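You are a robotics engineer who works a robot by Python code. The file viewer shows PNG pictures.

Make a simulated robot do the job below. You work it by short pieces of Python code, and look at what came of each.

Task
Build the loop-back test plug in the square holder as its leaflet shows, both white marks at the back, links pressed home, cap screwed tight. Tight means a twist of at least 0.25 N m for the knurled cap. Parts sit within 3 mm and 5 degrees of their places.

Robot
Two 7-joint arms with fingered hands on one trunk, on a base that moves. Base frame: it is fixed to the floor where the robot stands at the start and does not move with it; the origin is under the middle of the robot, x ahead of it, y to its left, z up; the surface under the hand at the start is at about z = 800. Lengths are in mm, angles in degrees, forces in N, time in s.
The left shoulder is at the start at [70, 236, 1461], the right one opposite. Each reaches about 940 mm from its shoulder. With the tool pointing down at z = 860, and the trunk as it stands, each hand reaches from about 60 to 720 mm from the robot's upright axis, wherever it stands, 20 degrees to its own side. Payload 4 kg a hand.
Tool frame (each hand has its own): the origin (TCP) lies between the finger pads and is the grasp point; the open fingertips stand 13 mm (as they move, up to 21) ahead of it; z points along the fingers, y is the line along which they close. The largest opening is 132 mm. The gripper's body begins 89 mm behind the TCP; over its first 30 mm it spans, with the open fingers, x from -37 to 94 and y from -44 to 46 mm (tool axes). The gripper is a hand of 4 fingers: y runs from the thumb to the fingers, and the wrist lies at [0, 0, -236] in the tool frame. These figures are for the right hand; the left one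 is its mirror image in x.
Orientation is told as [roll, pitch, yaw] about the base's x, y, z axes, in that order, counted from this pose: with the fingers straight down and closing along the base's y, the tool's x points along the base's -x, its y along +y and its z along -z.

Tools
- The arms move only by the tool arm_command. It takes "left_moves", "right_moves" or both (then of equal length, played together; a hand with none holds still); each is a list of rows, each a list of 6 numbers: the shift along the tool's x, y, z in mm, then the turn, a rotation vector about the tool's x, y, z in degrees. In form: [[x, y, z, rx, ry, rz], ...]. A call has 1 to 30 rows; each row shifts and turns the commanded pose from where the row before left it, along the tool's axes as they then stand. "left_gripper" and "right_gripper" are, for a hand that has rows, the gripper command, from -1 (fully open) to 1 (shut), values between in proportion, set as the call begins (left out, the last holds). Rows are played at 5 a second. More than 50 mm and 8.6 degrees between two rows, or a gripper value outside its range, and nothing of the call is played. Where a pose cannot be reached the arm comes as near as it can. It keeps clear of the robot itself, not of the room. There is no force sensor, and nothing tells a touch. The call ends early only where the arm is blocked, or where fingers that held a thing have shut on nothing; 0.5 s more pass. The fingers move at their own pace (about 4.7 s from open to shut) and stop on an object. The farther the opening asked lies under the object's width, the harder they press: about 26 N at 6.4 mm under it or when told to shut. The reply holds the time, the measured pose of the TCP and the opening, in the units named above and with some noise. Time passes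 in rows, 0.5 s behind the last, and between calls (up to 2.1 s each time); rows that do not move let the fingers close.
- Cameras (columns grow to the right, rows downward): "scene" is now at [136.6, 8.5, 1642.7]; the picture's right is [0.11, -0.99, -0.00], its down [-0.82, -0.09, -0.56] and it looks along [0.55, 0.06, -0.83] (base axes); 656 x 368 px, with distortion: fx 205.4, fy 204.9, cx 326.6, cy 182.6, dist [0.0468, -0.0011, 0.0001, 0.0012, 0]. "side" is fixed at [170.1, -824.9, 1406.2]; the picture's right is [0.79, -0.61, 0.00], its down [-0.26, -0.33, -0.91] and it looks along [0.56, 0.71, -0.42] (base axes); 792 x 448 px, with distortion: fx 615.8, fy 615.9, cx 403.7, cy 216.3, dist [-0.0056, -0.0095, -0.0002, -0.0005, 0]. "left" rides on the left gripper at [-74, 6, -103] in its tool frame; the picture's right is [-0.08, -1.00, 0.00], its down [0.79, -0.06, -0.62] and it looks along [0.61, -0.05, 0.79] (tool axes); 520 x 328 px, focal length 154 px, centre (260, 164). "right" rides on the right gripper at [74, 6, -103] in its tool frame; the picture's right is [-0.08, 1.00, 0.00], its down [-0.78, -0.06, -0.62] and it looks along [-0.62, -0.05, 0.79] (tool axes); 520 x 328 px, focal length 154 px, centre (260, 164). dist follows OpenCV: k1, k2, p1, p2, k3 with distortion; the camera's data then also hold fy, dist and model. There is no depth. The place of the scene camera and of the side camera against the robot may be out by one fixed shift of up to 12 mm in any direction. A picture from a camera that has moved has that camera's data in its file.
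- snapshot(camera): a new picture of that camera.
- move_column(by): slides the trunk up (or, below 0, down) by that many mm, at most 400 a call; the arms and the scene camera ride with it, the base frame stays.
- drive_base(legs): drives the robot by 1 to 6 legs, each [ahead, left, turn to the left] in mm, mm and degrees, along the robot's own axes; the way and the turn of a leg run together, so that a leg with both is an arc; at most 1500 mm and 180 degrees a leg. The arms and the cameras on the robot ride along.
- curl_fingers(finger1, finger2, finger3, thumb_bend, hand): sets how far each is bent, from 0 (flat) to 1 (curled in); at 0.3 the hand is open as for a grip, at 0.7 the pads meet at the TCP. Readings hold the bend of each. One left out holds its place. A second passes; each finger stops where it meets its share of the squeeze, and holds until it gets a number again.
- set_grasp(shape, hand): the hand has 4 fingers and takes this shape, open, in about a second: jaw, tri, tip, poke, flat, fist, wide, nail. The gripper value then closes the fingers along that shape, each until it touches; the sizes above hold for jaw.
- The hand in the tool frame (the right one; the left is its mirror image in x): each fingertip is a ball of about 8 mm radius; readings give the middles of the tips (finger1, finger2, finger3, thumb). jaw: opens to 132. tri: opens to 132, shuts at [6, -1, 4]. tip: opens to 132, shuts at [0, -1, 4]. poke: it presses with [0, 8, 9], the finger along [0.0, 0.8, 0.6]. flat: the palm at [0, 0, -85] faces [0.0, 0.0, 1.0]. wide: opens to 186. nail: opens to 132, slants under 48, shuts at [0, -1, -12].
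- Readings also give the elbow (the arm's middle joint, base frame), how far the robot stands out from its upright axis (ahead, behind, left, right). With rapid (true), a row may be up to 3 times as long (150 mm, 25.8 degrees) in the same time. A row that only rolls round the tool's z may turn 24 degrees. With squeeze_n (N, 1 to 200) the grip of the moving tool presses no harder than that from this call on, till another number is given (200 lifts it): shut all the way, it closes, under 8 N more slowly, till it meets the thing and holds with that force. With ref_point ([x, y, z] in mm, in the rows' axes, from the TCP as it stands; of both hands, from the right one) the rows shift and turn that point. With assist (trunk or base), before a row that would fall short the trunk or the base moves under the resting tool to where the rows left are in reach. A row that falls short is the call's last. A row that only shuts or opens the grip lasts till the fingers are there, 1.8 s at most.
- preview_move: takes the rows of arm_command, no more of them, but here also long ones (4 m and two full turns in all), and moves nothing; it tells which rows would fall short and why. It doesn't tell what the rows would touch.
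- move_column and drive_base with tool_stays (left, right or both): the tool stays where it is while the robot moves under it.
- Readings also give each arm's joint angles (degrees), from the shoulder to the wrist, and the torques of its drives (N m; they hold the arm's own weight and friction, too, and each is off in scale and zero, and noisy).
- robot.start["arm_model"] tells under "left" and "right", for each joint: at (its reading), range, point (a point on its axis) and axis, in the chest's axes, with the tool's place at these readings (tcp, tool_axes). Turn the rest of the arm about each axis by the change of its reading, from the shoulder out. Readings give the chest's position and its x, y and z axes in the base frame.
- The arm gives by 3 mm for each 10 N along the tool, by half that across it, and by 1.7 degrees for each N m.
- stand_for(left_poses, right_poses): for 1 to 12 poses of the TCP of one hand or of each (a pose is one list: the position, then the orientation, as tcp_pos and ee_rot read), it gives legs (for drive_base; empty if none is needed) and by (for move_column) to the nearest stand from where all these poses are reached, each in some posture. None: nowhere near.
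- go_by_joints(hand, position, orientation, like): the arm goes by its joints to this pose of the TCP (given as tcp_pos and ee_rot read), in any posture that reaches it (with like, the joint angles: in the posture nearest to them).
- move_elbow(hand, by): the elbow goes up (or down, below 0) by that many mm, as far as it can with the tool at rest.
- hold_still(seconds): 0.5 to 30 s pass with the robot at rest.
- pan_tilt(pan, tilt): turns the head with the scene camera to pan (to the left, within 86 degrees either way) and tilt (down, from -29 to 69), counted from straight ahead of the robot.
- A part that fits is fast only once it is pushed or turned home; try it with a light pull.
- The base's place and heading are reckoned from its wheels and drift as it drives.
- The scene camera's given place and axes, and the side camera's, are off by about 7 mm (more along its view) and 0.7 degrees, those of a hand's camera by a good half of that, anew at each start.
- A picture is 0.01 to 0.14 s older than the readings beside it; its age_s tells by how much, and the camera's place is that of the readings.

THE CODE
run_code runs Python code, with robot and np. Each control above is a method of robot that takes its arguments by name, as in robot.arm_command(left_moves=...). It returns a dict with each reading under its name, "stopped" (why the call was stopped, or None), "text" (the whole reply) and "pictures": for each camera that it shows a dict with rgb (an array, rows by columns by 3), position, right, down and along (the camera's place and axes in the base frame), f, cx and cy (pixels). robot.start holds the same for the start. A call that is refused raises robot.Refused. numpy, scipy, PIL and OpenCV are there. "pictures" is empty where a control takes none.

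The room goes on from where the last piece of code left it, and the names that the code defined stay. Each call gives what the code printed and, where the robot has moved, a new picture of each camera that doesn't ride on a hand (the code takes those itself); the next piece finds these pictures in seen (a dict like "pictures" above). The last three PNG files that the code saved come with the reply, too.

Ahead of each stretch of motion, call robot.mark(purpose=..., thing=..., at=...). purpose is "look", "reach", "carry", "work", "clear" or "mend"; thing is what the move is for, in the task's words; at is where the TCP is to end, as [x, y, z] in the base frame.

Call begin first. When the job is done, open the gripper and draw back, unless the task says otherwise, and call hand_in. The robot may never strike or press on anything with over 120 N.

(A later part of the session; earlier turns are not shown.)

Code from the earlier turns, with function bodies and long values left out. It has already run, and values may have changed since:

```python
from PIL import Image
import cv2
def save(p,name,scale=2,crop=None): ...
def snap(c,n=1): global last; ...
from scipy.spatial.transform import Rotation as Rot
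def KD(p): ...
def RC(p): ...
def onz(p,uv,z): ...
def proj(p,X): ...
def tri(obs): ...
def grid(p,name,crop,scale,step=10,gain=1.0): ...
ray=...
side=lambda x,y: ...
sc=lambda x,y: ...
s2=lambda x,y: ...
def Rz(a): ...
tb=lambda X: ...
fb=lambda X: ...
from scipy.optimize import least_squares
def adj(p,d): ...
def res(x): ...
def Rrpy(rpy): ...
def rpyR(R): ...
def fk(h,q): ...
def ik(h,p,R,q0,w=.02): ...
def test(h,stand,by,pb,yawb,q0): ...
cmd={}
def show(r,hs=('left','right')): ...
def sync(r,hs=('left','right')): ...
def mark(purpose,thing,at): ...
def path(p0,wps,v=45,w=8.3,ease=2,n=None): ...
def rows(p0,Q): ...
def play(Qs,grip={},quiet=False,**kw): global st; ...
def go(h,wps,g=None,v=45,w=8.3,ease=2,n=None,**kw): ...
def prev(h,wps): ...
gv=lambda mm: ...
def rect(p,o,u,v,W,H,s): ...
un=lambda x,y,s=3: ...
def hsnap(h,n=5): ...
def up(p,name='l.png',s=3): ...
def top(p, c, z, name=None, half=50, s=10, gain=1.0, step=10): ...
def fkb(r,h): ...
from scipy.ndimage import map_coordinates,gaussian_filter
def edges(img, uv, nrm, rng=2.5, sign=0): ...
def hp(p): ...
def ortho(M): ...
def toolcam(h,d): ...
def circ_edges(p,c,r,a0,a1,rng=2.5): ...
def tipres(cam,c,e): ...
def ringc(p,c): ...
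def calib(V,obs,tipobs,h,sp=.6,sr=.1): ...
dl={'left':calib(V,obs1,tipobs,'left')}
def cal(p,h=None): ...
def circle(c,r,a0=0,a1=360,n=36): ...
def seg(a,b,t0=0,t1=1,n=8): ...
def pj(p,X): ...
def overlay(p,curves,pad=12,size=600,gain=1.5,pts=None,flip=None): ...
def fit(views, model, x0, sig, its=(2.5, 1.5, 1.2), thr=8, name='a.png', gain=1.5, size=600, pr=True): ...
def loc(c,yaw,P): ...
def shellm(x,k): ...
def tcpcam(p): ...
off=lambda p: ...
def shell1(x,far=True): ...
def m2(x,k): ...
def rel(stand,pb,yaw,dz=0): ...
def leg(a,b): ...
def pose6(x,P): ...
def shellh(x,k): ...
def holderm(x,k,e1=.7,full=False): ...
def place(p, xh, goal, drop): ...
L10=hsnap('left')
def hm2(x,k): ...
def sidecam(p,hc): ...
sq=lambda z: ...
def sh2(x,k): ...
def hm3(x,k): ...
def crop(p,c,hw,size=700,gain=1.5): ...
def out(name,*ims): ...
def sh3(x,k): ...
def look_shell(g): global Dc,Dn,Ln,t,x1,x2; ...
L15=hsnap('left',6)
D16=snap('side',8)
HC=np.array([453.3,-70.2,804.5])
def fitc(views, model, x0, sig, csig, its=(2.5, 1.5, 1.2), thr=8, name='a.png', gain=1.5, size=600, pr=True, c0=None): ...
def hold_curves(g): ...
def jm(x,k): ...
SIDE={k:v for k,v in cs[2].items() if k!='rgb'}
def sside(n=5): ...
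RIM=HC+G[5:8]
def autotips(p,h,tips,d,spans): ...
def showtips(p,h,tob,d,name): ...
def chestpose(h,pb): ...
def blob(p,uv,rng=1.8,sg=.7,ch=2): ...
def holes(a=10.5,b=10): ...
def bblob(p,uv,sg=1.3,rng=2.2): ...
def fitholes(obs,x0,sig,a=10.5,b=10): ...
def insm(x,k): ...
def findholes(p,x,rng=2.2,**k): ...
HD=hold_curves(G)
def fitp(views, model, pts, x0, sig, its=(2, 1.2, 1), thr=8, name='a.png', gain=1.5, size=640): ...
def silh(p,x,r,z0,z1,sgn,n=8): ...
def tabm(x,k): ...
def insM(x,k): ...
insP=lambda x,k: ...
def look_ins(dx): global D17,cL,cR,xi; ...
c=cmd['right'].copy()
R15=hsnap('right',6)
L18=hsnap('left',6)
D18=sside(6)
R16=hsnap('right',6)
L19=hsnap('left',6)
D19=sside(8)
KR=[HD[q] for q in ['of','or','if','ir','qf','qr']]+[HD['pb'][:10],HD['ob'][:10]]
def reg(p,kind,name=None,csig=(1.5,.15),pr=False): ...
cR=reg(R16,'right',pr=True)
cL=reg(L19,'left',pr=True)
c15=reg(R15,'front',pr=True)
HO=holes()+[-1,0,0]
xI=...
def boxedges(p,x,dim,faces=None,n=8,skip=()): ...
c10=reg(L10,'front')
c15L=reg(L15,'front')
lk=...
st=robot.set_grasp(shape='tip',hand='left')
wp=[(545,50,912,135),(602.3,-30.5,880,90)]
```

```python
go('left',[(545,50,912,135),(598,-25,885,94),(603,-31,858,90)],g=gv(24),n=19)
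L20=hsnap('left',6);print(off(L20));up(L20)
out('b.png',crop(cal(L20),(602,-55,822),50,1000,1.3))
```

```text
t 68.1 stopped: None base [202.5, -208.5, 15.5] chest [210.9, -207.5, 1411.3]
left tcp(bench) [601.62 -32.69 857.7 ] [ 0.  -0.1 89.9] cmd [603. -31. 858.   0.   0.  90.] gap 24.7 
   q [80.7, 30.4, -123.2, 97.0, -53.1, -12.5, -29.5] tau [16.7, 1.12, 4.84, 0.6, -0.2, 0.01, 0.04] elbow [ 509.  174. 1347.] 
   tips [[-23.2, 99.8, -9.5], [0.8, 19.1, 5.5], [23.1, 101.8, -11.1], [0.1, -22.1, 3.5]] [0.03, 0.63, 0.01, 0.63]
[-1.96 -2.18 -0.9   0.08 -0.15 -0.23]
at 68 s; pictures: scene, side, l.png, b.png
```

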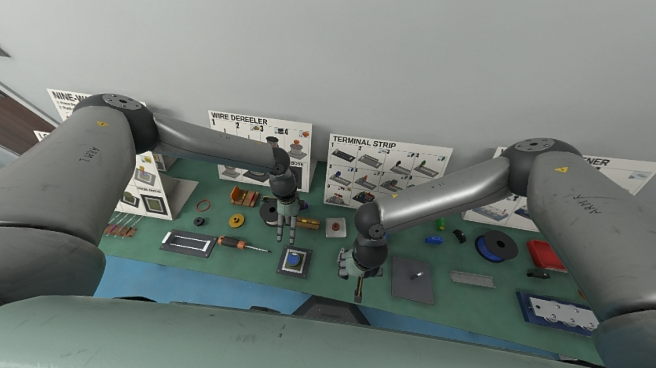

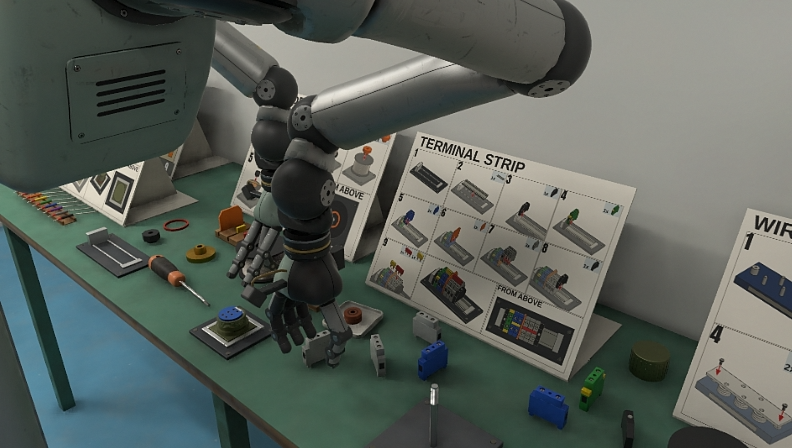

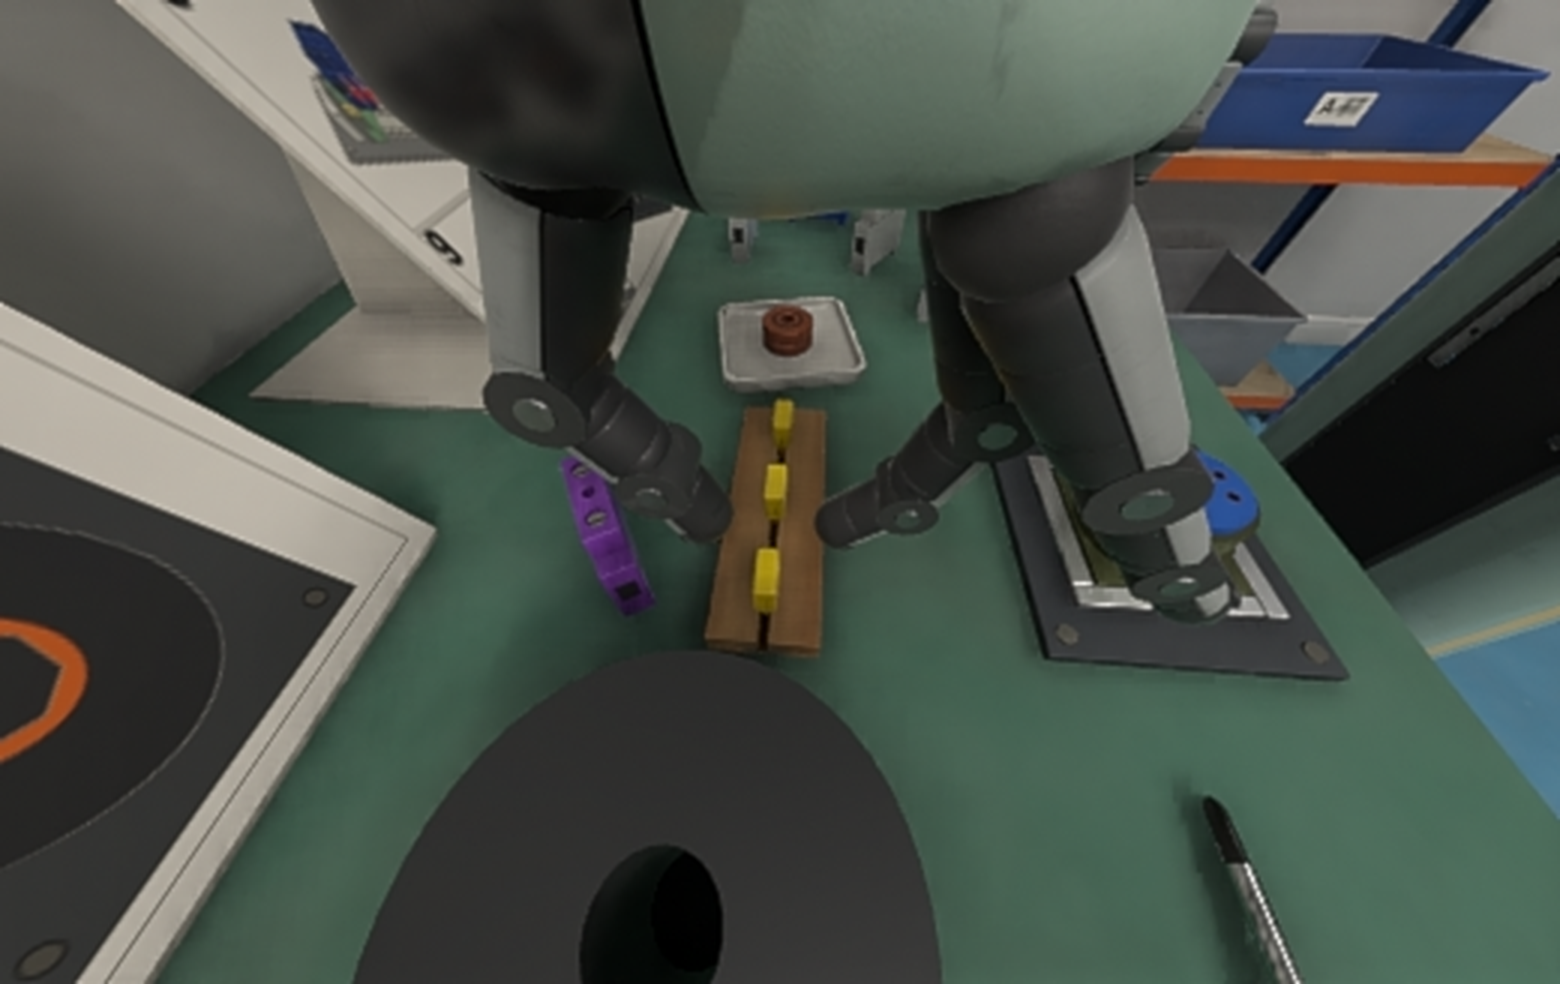

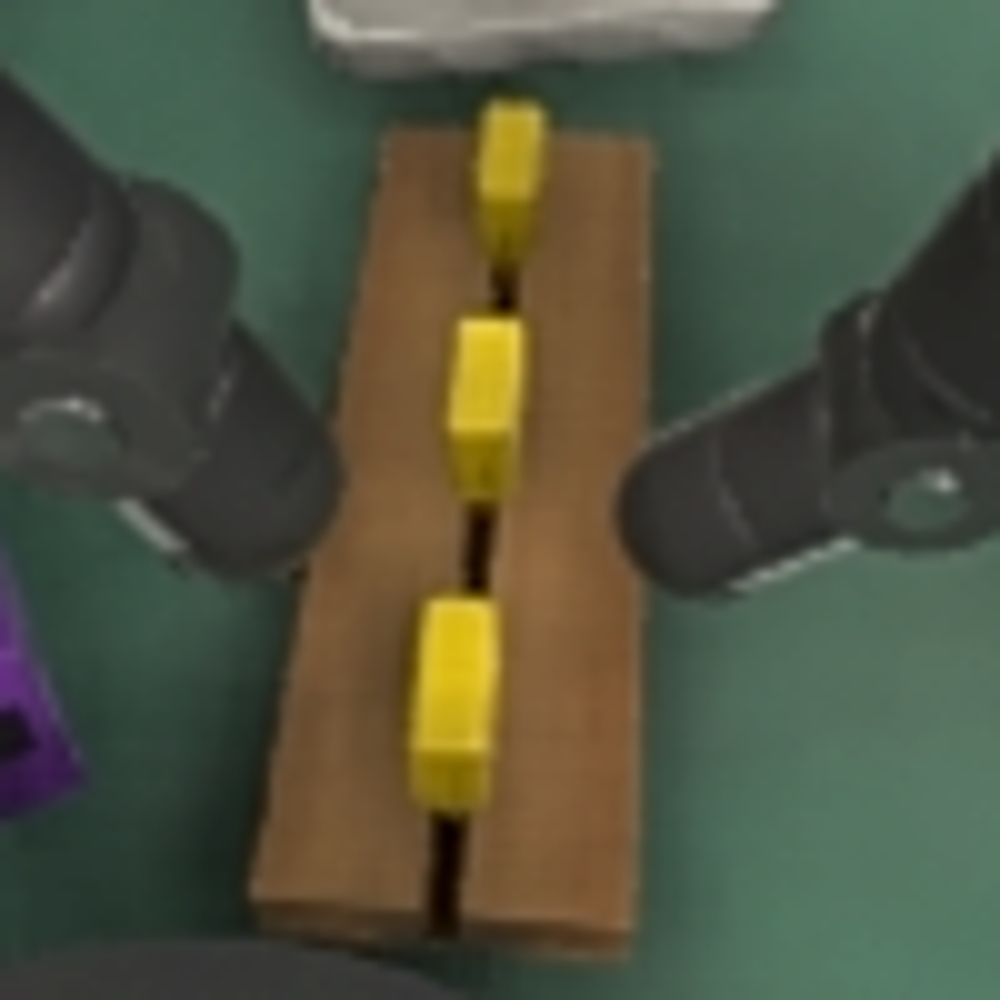

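```python
D9s=dict(SIDE);D9s['rgb']=D16['rgb']
vs=[cal(L20),c10,D9s,cL]
def lm(x,k):
    o=[]
    for i in ([0,1,2] if k<3 else [2]):
        o+=list(boxedges(vs[k],np.r_[x[4+2*i:6+2*i],x[3],0,0,0],x[:3]).values()) if k in (2,3) else boxedges(vs[k],np.r_[x[4+2*i:6+2*i],x[3],0,0,0],x[:3],[['ft','bt','rt','lt','ld','fl','bl'],['bt','fd','fl','fr','ft']][k])
    return o
xl,cc=fitc(vs,lm,[7.5,18,15,826.4,602.3,-30.8,602.3,-70.6,602.3,-110.6],[2,2,2,2]+[2]*6,[(1.5,.15),(.5,.1),(1,.02),(.5,.1)],its=(2.5,1.5,1),size=480,gain=1.2)
tc=toolcam('left',dl['left'])
def onx(tc,uv,x):
    d=ray(tc,uv)[0];return tc['position']+d*(x-tc['position'][0])/d[0]
print('thumb',onx(tc,un(650,497),-11),onx(tc,un(533,411),-12),'finger',onx(tc,un(907,517),-10),onx(tc,un(995,436),-11))
print('spool edge',tb(onz(cal(L20),[un(690,650),un(560,690),un(820,690)],856)),'rack',tb(onz(cal(L20),[un(705,639),un(821,647),un(745,407),un(827,411)],811.5)))
```

```text
fit [   7.97   17.03   14.15  826.17  602.61  -30.24  602.46  -70.21  602.41 -110.58] rms px 0.31 
 [[-1.04  0.75 -0.   -0.07 -0.08  0.05]
 [ 0.09  0.18  0.19 -0.    0.02  0.01]
 [-0.12 -0.1  -0.25  0.   -0.    0.  ]
 [-0.08 -0.13 -0.04  0.01 -0.02  0.03]]
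thumb [-11.   -30.69 -16.61] [-12.   -48.43 -45.06] finger [-10.    34.51 -13.34] [-11.    45.33 -43.75]
spool edge [[618.11   9.4  856.  ]
 [645.86  20.56 856.  ]
 [586.87  16.28 856.  ]] rack [[ 623.63   -9.63  811.5 ]
 [ 584.08   -9.73  811.5 ]
 [ 624.13 -127.9   811.5 ]
 [ 583.22 -127.85  811.5 ]]
at 68 s; pictures: a.png
```

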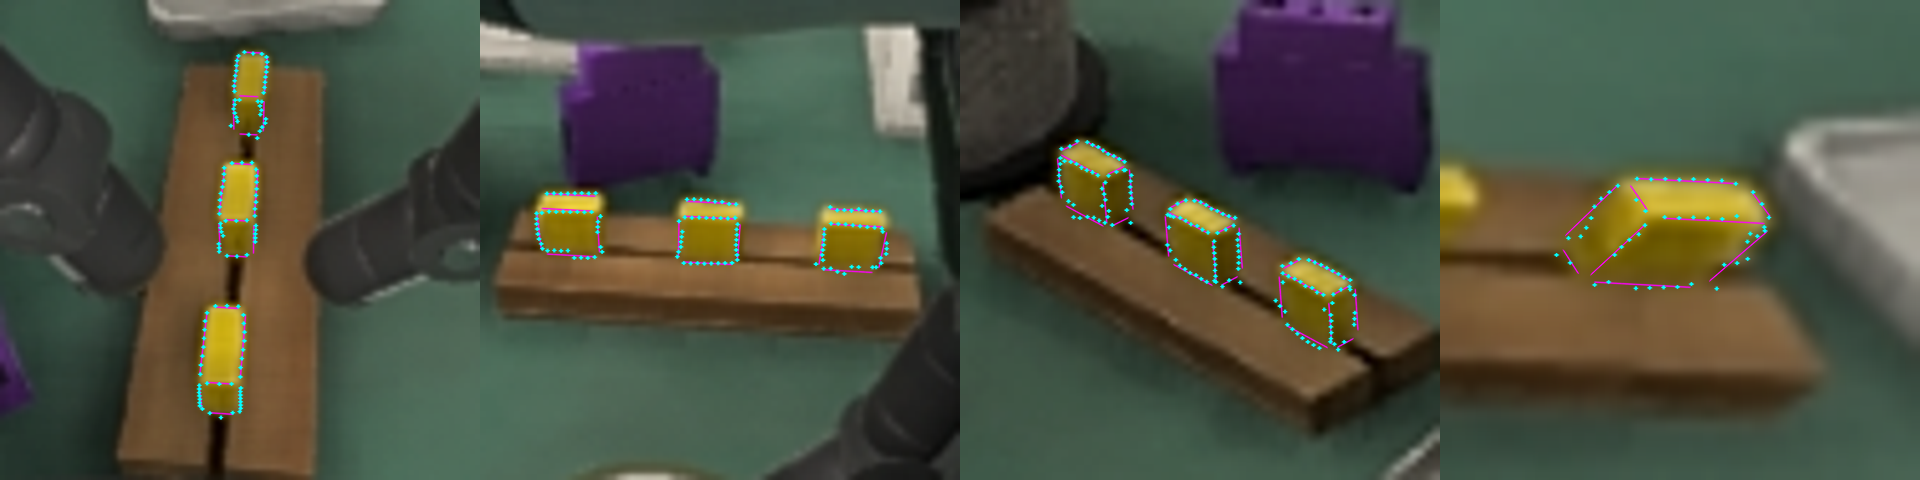

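```python
LD=np.array([8,17,14.1])
def tcpreg(c):
    h=c['h'];tc=toolcam(h,dl[h]);R=tb(ortho(RC(c))).T@RC(tc)
    e=rpyR(R);e[2]+=360*np.round((c['cmd'][5]-e[2])/360)
    return np.r_[tb(c['position'])-R@tc['position'],e]
o=tcpreg(cc[0])-cmd['left'];print(o)
tg=np.array([601.3,-30.1,826.8,0,0,90.2]);tg[:3]-=o[:3]
mark('reach','first link',tg)
go('left',[tg+[0,0,12,0,0,0],tg],v=12,g=gv(18))
L21=hsnap('left',6);print(off(L21))
x1=fit([cal(L21)],lambda x,k:boxedges(cal(L21),x,LD,['ft','bt','rt','lt','ld','fl','bl'])+boxedges(cal(L21),x+[-.15,-39.97,0,0,0,0],LD,['ft','bt','rt','lt','ld']),[603,-30.2,826.2,0,0,0],[2,2,1,.1,.1,1],its=(3,2,1),gain=1.3)
t=tcpcam(L21);print('in tool',Rrpy(t[3:]).T@(x1[:3]-t[:3]))
out('b.png',crop(cal(L21),(602,-35,822),45,900,1.3))
```

```text
[-3.11 -2.99 -0.33  0.11 -0.07 -0.32]
t 69.5 stopped: None base [202.5, -208.5, 15.5] chest [211.0, -207.5, 1411.3]
left tcp(bench) [603.35 -27.43 827.2 ] [ 0.  -0.1 89.9] cmd [604.41 -27.11 827.13   0.     0.    90.2 ] gap 17.9 
   q [77.2, 29.3, -124.1, 92.0, -49.9, -12.6, -32.8] tau [17.4, 2.35, 4.79, 1.03, -0.03, -0.14, 0.02] elbow [ 509.  168. 1323.] 
   tips [[-22.7, 97.9, -8.4], [-0.2, 17.1, 5.0], [23.1, 100.3, -9.8], [-0.1, -18.4, 3.6]] [0.04, 0.65, 0.02, 0.65]
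[-2.56 -0.32 -0.89  0.1  -0.04 -0.44]
fit [602.7  -30.03 825.65  -0.02   0.     0.17] rms px 0.28
in tool [ 2.6  -0.86  0.59]
at 70 s; pictures: scene, side, a.png, b.png
```

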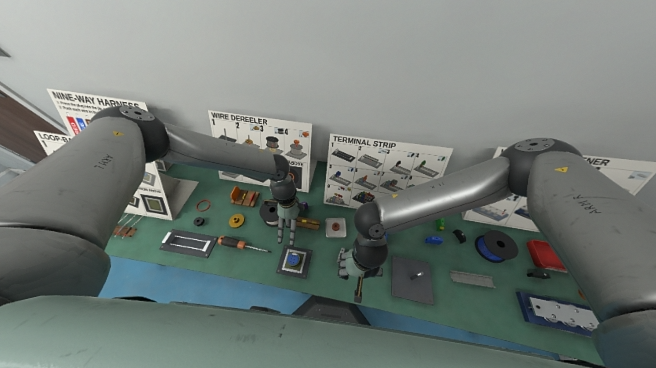

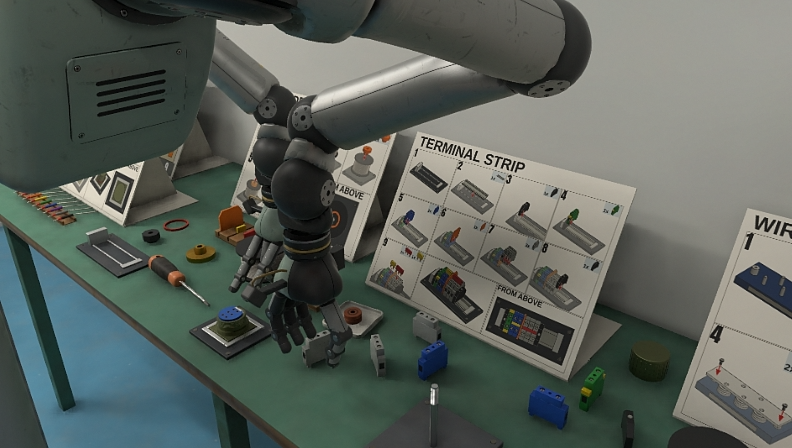

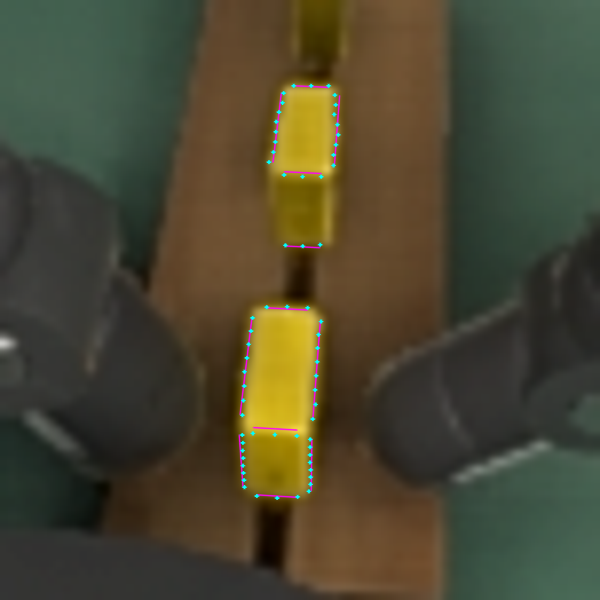

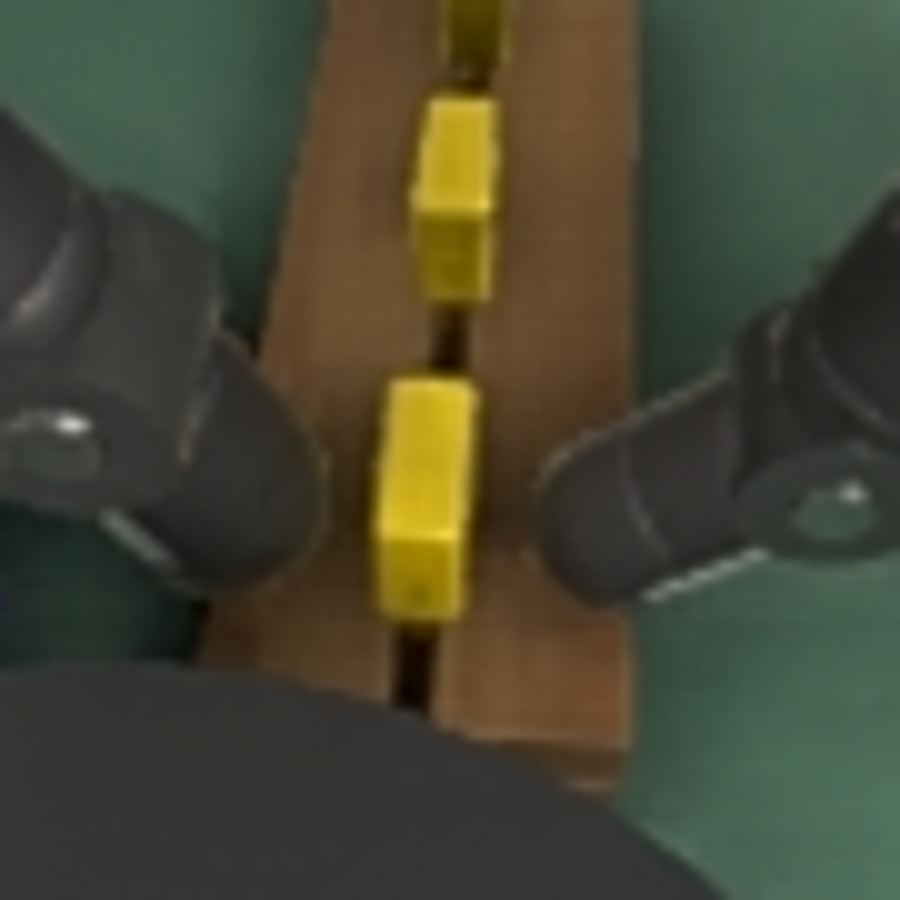

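```python
tg=cmd['left']+[-.2,-2.4,-.3,0,0,0]
play({'left':np.array([tg])},quiet=True)
play({'left':np.array([tg]*3)},{'left':1},squeeze_n=14)
L22=hsnap('left',4)
mark('carry','first link',(462,-69.4,853))
go('left',[tg+[0,0,30,0,0,0]],v=10,ease=1)
L23=hsnap('left',6)
out('b.png',crop(cal(L22),(602,-30,822),30,800,1.3),crop(cal(L23),(602,-30,852),30,800,1.3))
```

```text
t 72.0 stopped: None base [202.5, -208.5, 15.5] chest [211.0, -207.5, 1411.3]
left tcp(bench) [604.83 -28.73 826.5 ] [ 0.  -0.1 89.9] cmd [604.21 -29.51 826.83   0.     0.    90.2 ] gap 4.2 
   q [77.1, 29.0, -124.0, 92.0, -50.0, -12.8, -32.5] tau [17.25, 1.61, 4.87, 0.81, -0.1, -0.05, -0.02] elbow [ 505.  164. 1325.] 
   tips [[-22.6, 85.6, 1.6], [-0.1, 9.6, 4.7], [23.2, 85.7, 0.1], [0.1, -10.4, 2.3]] [0.18, 0.69, 0.18, 0.69]
t 73.3 stopped: None base [202.5, -208.5, 15.5] chest [210.9, -207.6, 1411.4]
left tcp(bench) [602.95 -28.98 857.4 ] [ 0.  -0.1 89.9] cmd [604.21 -29.51 856.83   0.     0.    90.2 ] gap 4.2 
   q [80.9, 30.5, -123.7, 96.7, -52.5, -12.2, -29.8] tau [16.84, 1.38, 5.03, 0.5, -0.16, 0.07, -0.02] elbow [ 509.  171. 1345.] 
   tips [[-22.8, 85.9, 1.9], [-0.1, 9.6, 4.7], [22.6, 77.7, 3.7], [0.1, -10.4, 2.3]] [0.17, 0.69, 0.26, 0.69]
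at 73 s; pictures: scene, side, b.png
```

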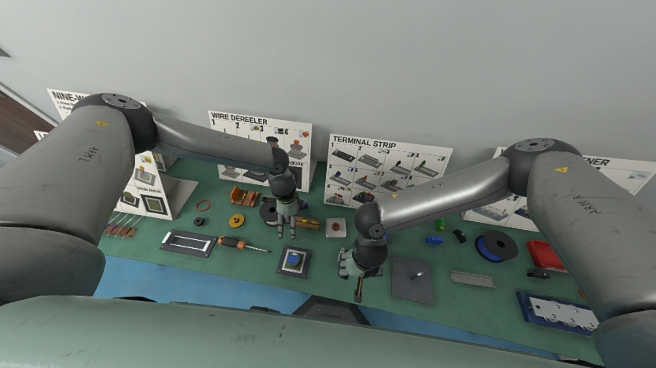

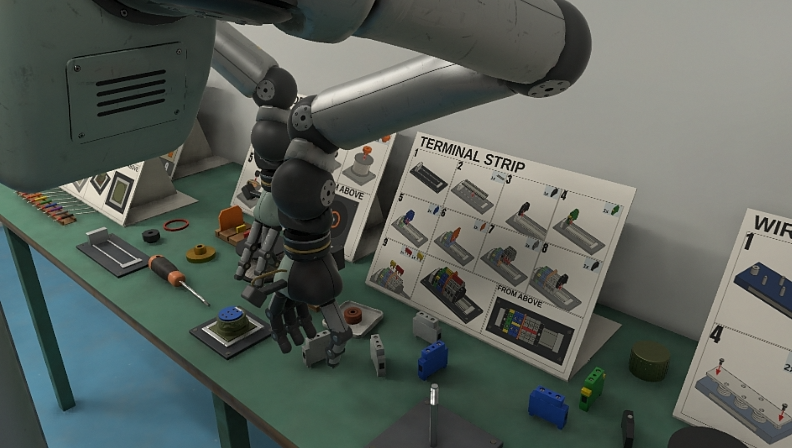

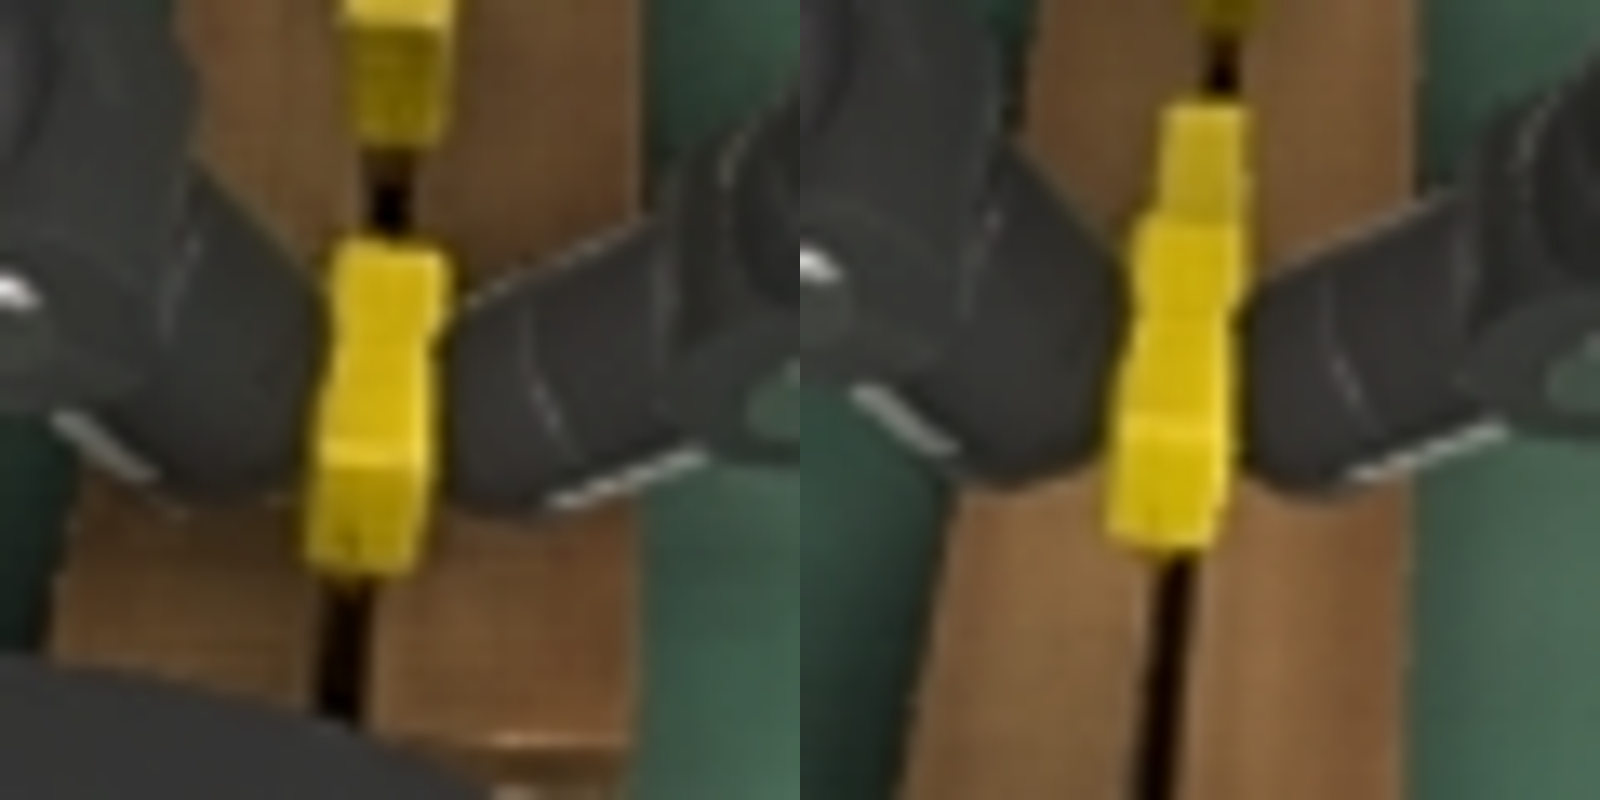

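```python
go('left',[(575,-38,874,90.2),(490,-63,880,90.2),(463.5,-69.5,867,90.2)],v=35,ease=1)
def views(n=6):
    return hsnap('left',n),hsnap('right',n),sside(n)
Ln,Rn,Dn=views();print(off(Ln))
pt=xI[:3]+[9,0,14]
out('b.png',crop(cal(Ln),pt,30,640,1.3),crop(cal(Rn),pt,30,640,1.3),crop(Dn,pt,20,640,1.3));up(Ln)
```

```text
t 75.1 stopped: None base [202.5, -208.4, 15.5] chest [209.7, -207.0, 1411.7]
left tcp(bench) [462.9  -69.71 866.  ] [ 0.  -0.1 89.9] cmd [463.5 -69.5 867.    0.    0.   90.2] gap 4.2 
   q [76.8, 30.8, -125.7, 119.1, -56.3, -29.8, -11.5] tau [13.73, 2.44, 4.32, 3.53, -0.16, -0.07, 0.0] elbow [ 501.  172. 1326.] 
   tips [[-23.5, 86.0, -0.5], [-0.1, 9.6, 4.7], [22.6, 77.7, 3.7], [0.4, -10.5, 2.7]] [0.17, 0.69, 0.26, 0.69]
[-1.04 -0.2  -0.91 -0.04 -0.17 -0.34]
at 75 s; pictures: scene, side, b.png, l.png
```

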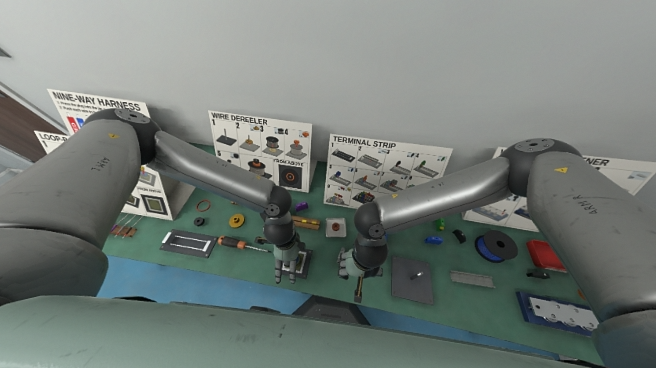

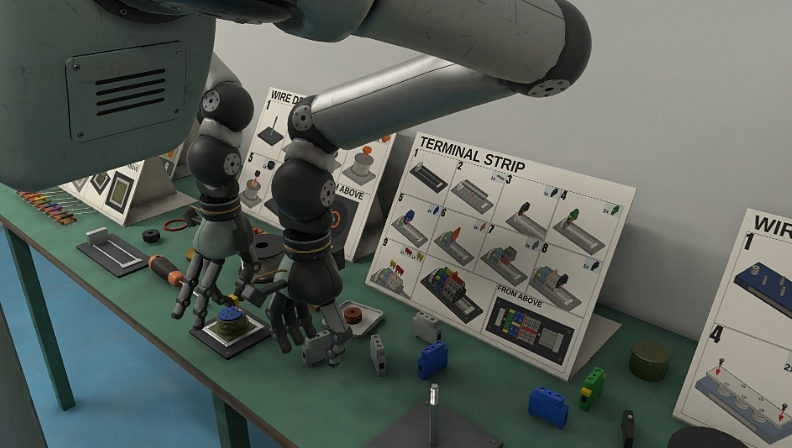

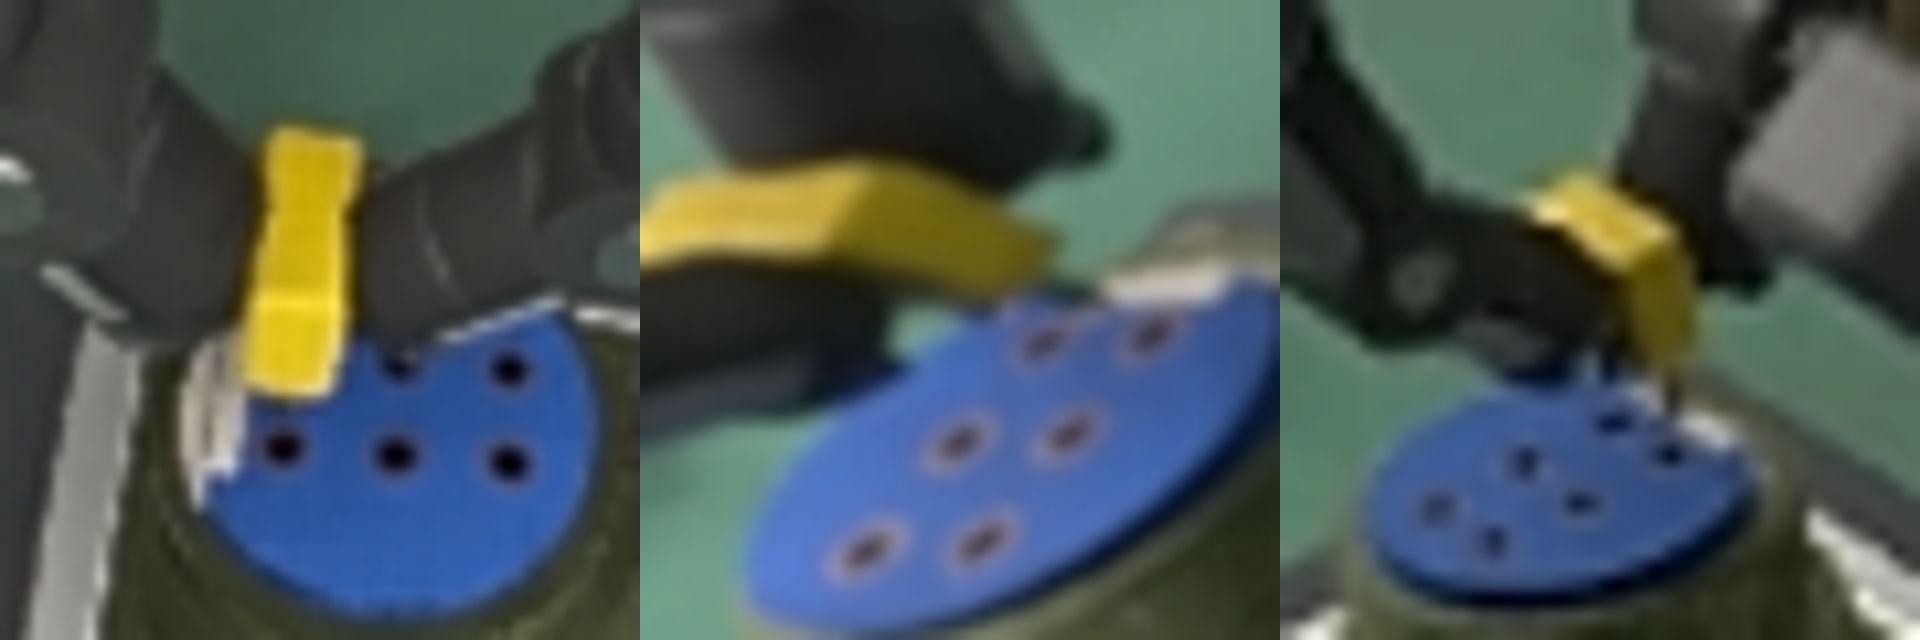

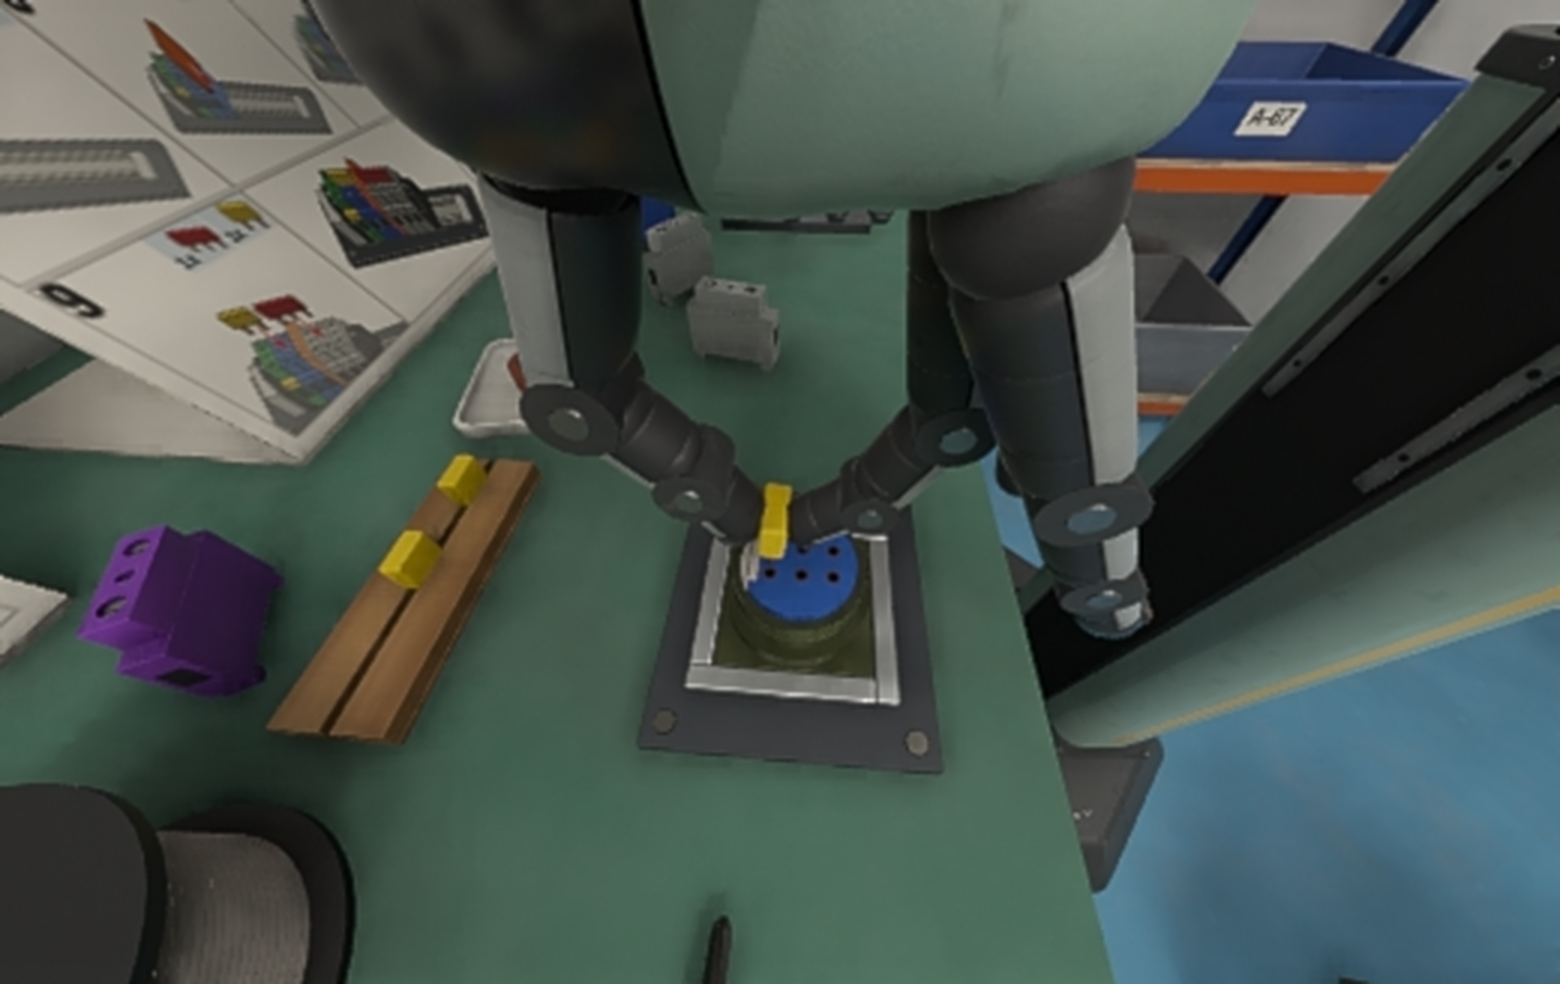

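```python
HW=pose6(np.r_[xI[:3],0,0,xI[5]],HO)
def snapholes(c,idx,pr=True):
    c=dict(c)
    for rg in (2.5,1.5):
        U=pj(c,HW[idx]);o=[blob(c,u,rg,ch=None) for u in U];ok=np.array([k for _,k in o]);E=np.array([u for u,_ in o])[ok]
        s=least_squares(lambda d:(pj(adj(c,np.r_[d,0,0,0,0]),HW[idx][ok])-E).ravel(),[0,0]);c=adj(c,np.r_[s.x,0,0,0,0])
        if pr and rg>2: print('  hole shift',s.x,'n',ok.sum(),'rms %.2f'%np.sqrt(np.mean(s.fun**2)))
    return c
K90=[HD['ol'],HD['il'],HD['ql'],HD['ob'][12:],HD['ib'][14:],HD['of'][:10],HD['if'][:8],HD['pb'][11:],HD['pf'][:10]]
KR=[HD[q] for q in ['or','ir','qf','qr']]+[HD['of'][8:],HD['if'][8:],HD['pb'][:10],HD['ob'][:10]]
def yel(c):
    c=dict(c);a=c['rgb'].astype(float);c['feat']=a*[1,.6,.3];return c
cL=yel(snapholes(reg(Ln,K90,pr=True),[0,2,4,5]));cR=yel(snapholes(reg(Rn,'right',pr=True),[0,1,2,3,4,5]));cD=yel(snapholes(Dn,[2,3,4,5]))
t=tcpreg(cL);print(t-cmd['left'])
def lk90(x,k):
    B=lambda f:boxedges([cL,cR,cD][k],x,LD,f,n=10)
    if k==0:
        e=B(['ft','bt']);return B(['rt','lt','ld','fl','bl'])+[e[0][:2],e[0][-2:],e[1][:2],e[1][-2:]]
    if k==1:
        e=B(['ft','bt']);return B(['br','fr','rd','rt'])+[e[0][:3],e[1][:3]]
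    return B(['br','rd','rt','lt','fr'])
def pins(x,l=6.5): return pose6(x,[(0,5,-LD[2]-l),(0,-5,-LD[2]-l)])
def showlink(x,row,name='b.png'):
    cs=lambda p:list(boxedges(p,x,LD).values())+[pose6(x,seg((0,s,-LD[2]),(0,s,-LD[2]-6.5))) for s in (5,-5)]+[circle(q,1.2) for q in HW[2*row:2*row+2]]
    out(name,*[overlay(p,cs(p),size=640,gain=1.6,pad=6) for p in (cL,cR,cD)])
xk=fit([cL,cR,cD],lk90,np.r_[t[:3]+[.6,0,-.4],0,-2,0],[3,3,3,5,5,5],its=(2,1.5,1),gain=1.3,size=640)
print(pins(xk)-HW[:2]);showlink(xk,0)
```

```text
fit [0.] rms px 0.24 
 [[-1.05  0.75  0.16  0.01 -0.06 -0.09]]
  hole shift [0.01 0.09] n 4 rms 0.06
fit [0.] rms px 0.33 
 [[ 0.58 -2.56  0.66  0.07 -0.08 -0.1 ]]
  hole shift [0.01 0.02] n 6 rms 0.08
  hole shift [0.16 0.38] n 3 rms 0.11
[-2.2  -1.02 -0.54  0.06 -0.16 -0.31]
fit [460.95 -71.29 866.43   1.3   -5.32   0.71] rms px 0.35
[[-0.02 -1.39  7.94]
 [ 0.1  -1.38  7.71]]
at 75 s; pictures: a.png, b.png
```

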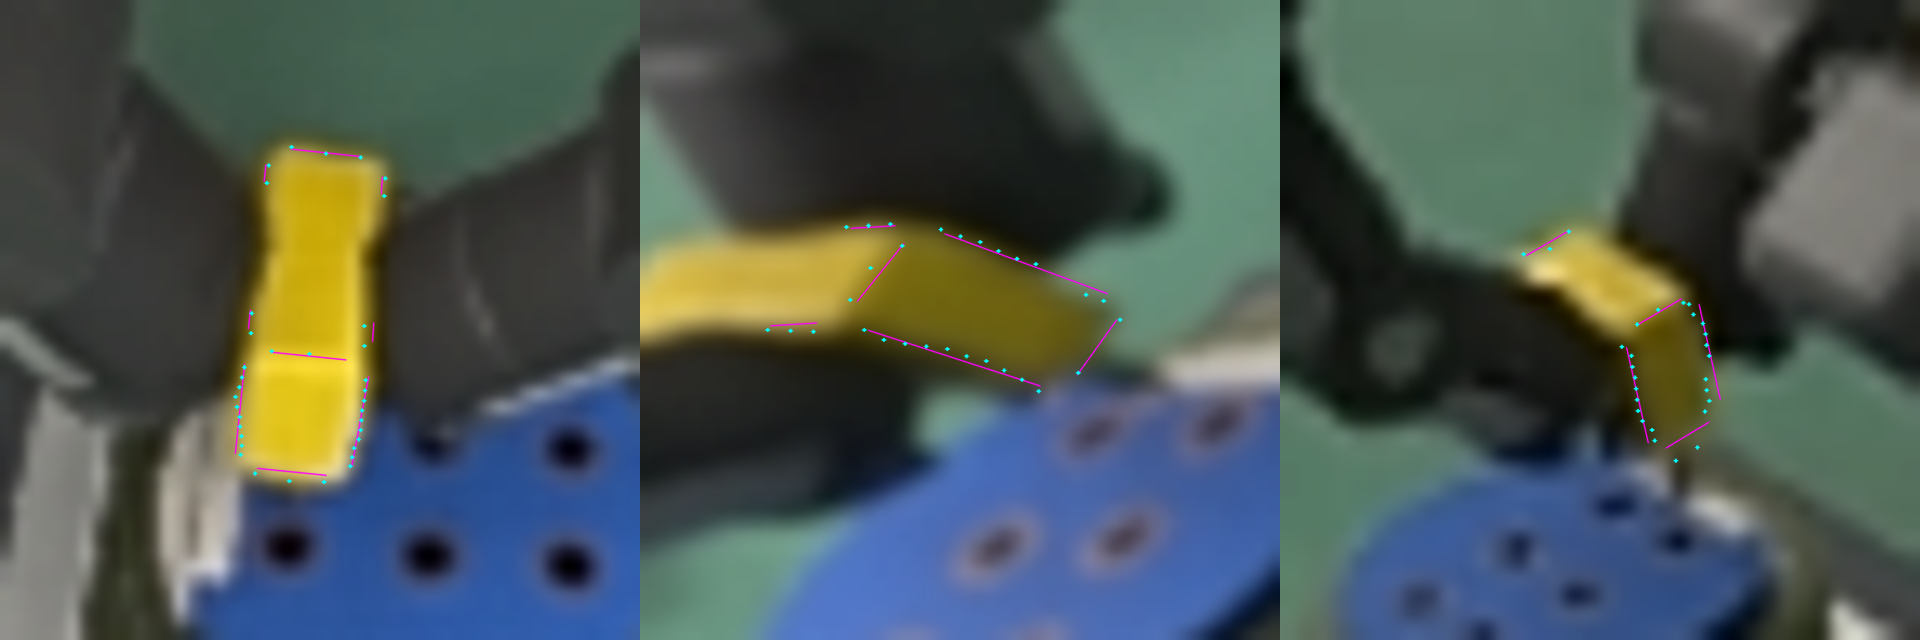

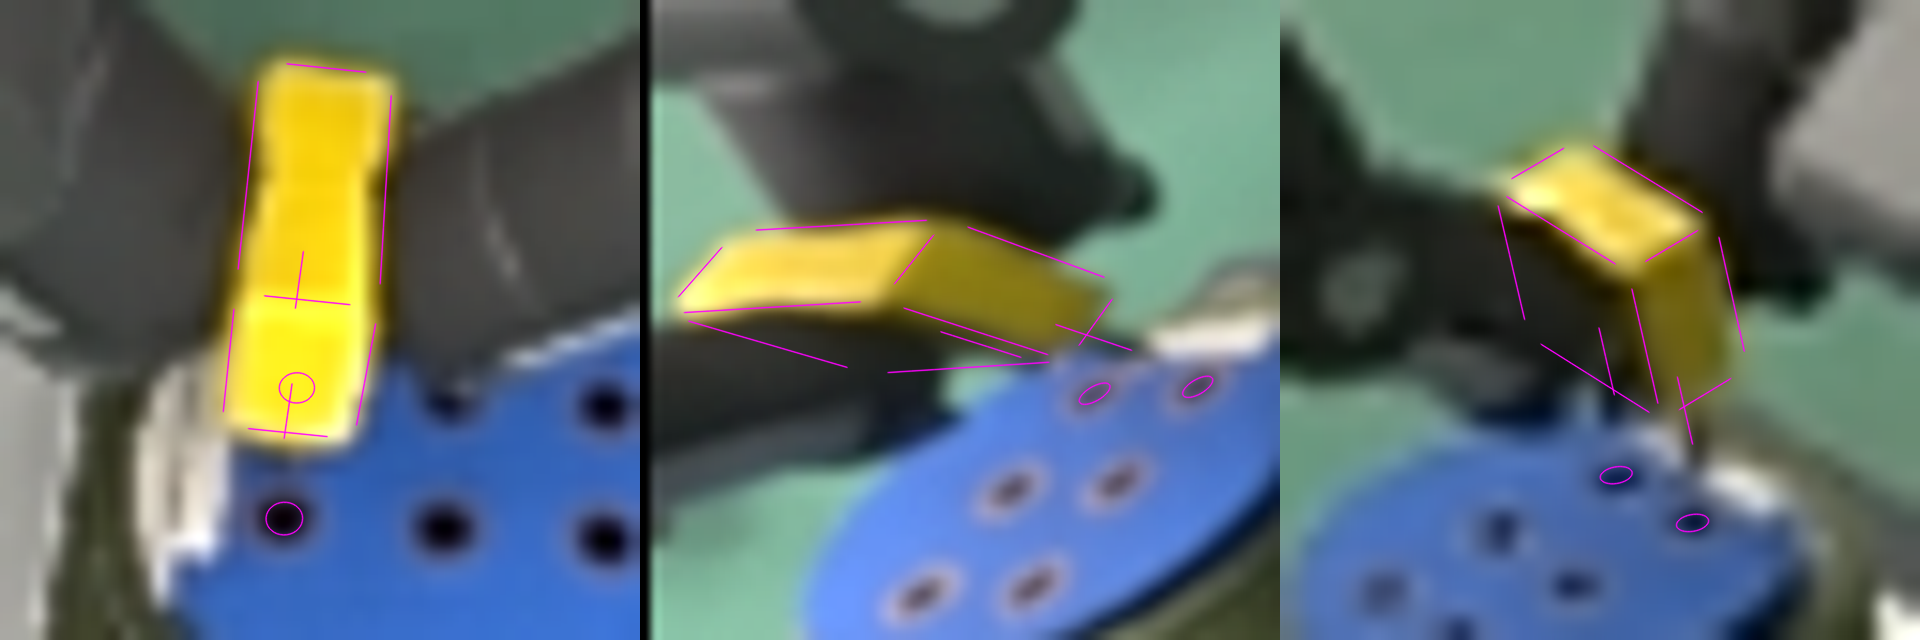

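```python
Dn2=sside(12);Rn2=hsnap('right',12);cD['rgb']=Dn2['rgb'];cR['rgb']=Rn2['rgb'];cD=yel(cD);cR=yel(cR)
def virt(p,c,half=18,s=18,gain=1.5,curves=()):
    # undistorted close view toward c
    v=np.array(c)-tb(p['position']);v/=np.linalg.norm(v);r=np.cross(v,[0,0,1]);r/=np.linalg.norm(r);d=np.cross(v,r)
    im=rect(p,np.array(c)-half*r-half*d,r,d,2*half,2*half,s);im=np.clip(255*(im/255.*gain)**.8,0,255).astype(np.uint8)
    o=tb(p['position']);D=np.linalg.norm(c-o)
    for q in curves:
        w=np.array(q)-o;w=w*(D/(w@v))[:,None];u=(np.c_[w@r,w@d]+half)*s
        cv2.polylines(im,[(u*16).round().astype(np.int32)],False,(255,0,255),1,cv2.LINE_AA,4)
    return im
def lk90H(x,k):
    global LD
    o=LD;LD=np.array([8,17,x[6]]);r=lk90(x,k);LD=o;return r
xk2=fit([cL,cR,cD],lk90H,np.r_[xk,15],[3,3,3,5,5,5,2],its=(1.5,1,1),name=None)
pt=HW[:2].mean(0)+[0,0,14]
lc=lambda p,x,row,l=6.5:list(boxedges(p,x,LD).values())+[pose6(x,seg((0,s,-LD[2]),(0,s,-LD[2]-l))) for s in (5,-5)]+[circle(q,1.2) for q in HW[2*row:2*row+2]]
Image.fromarray(np.vstack([np.hstack([virt(p,pt,gain=g) for p,g in ((cL,1),(cR,1.5),(cD,1.8))]),np.hstack([virt(p,pt,gain=g,curves=lc(p,xk,0)) for p,g in ((cL,1),(cR,1.5),(cD,1.8))])])).save('b.png')
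```

```text
fit [460.93 -71.2  866.62   1.96  -5.77   0.78  14.51] rms px 0.35
at 75 s; pictures: b.png
```

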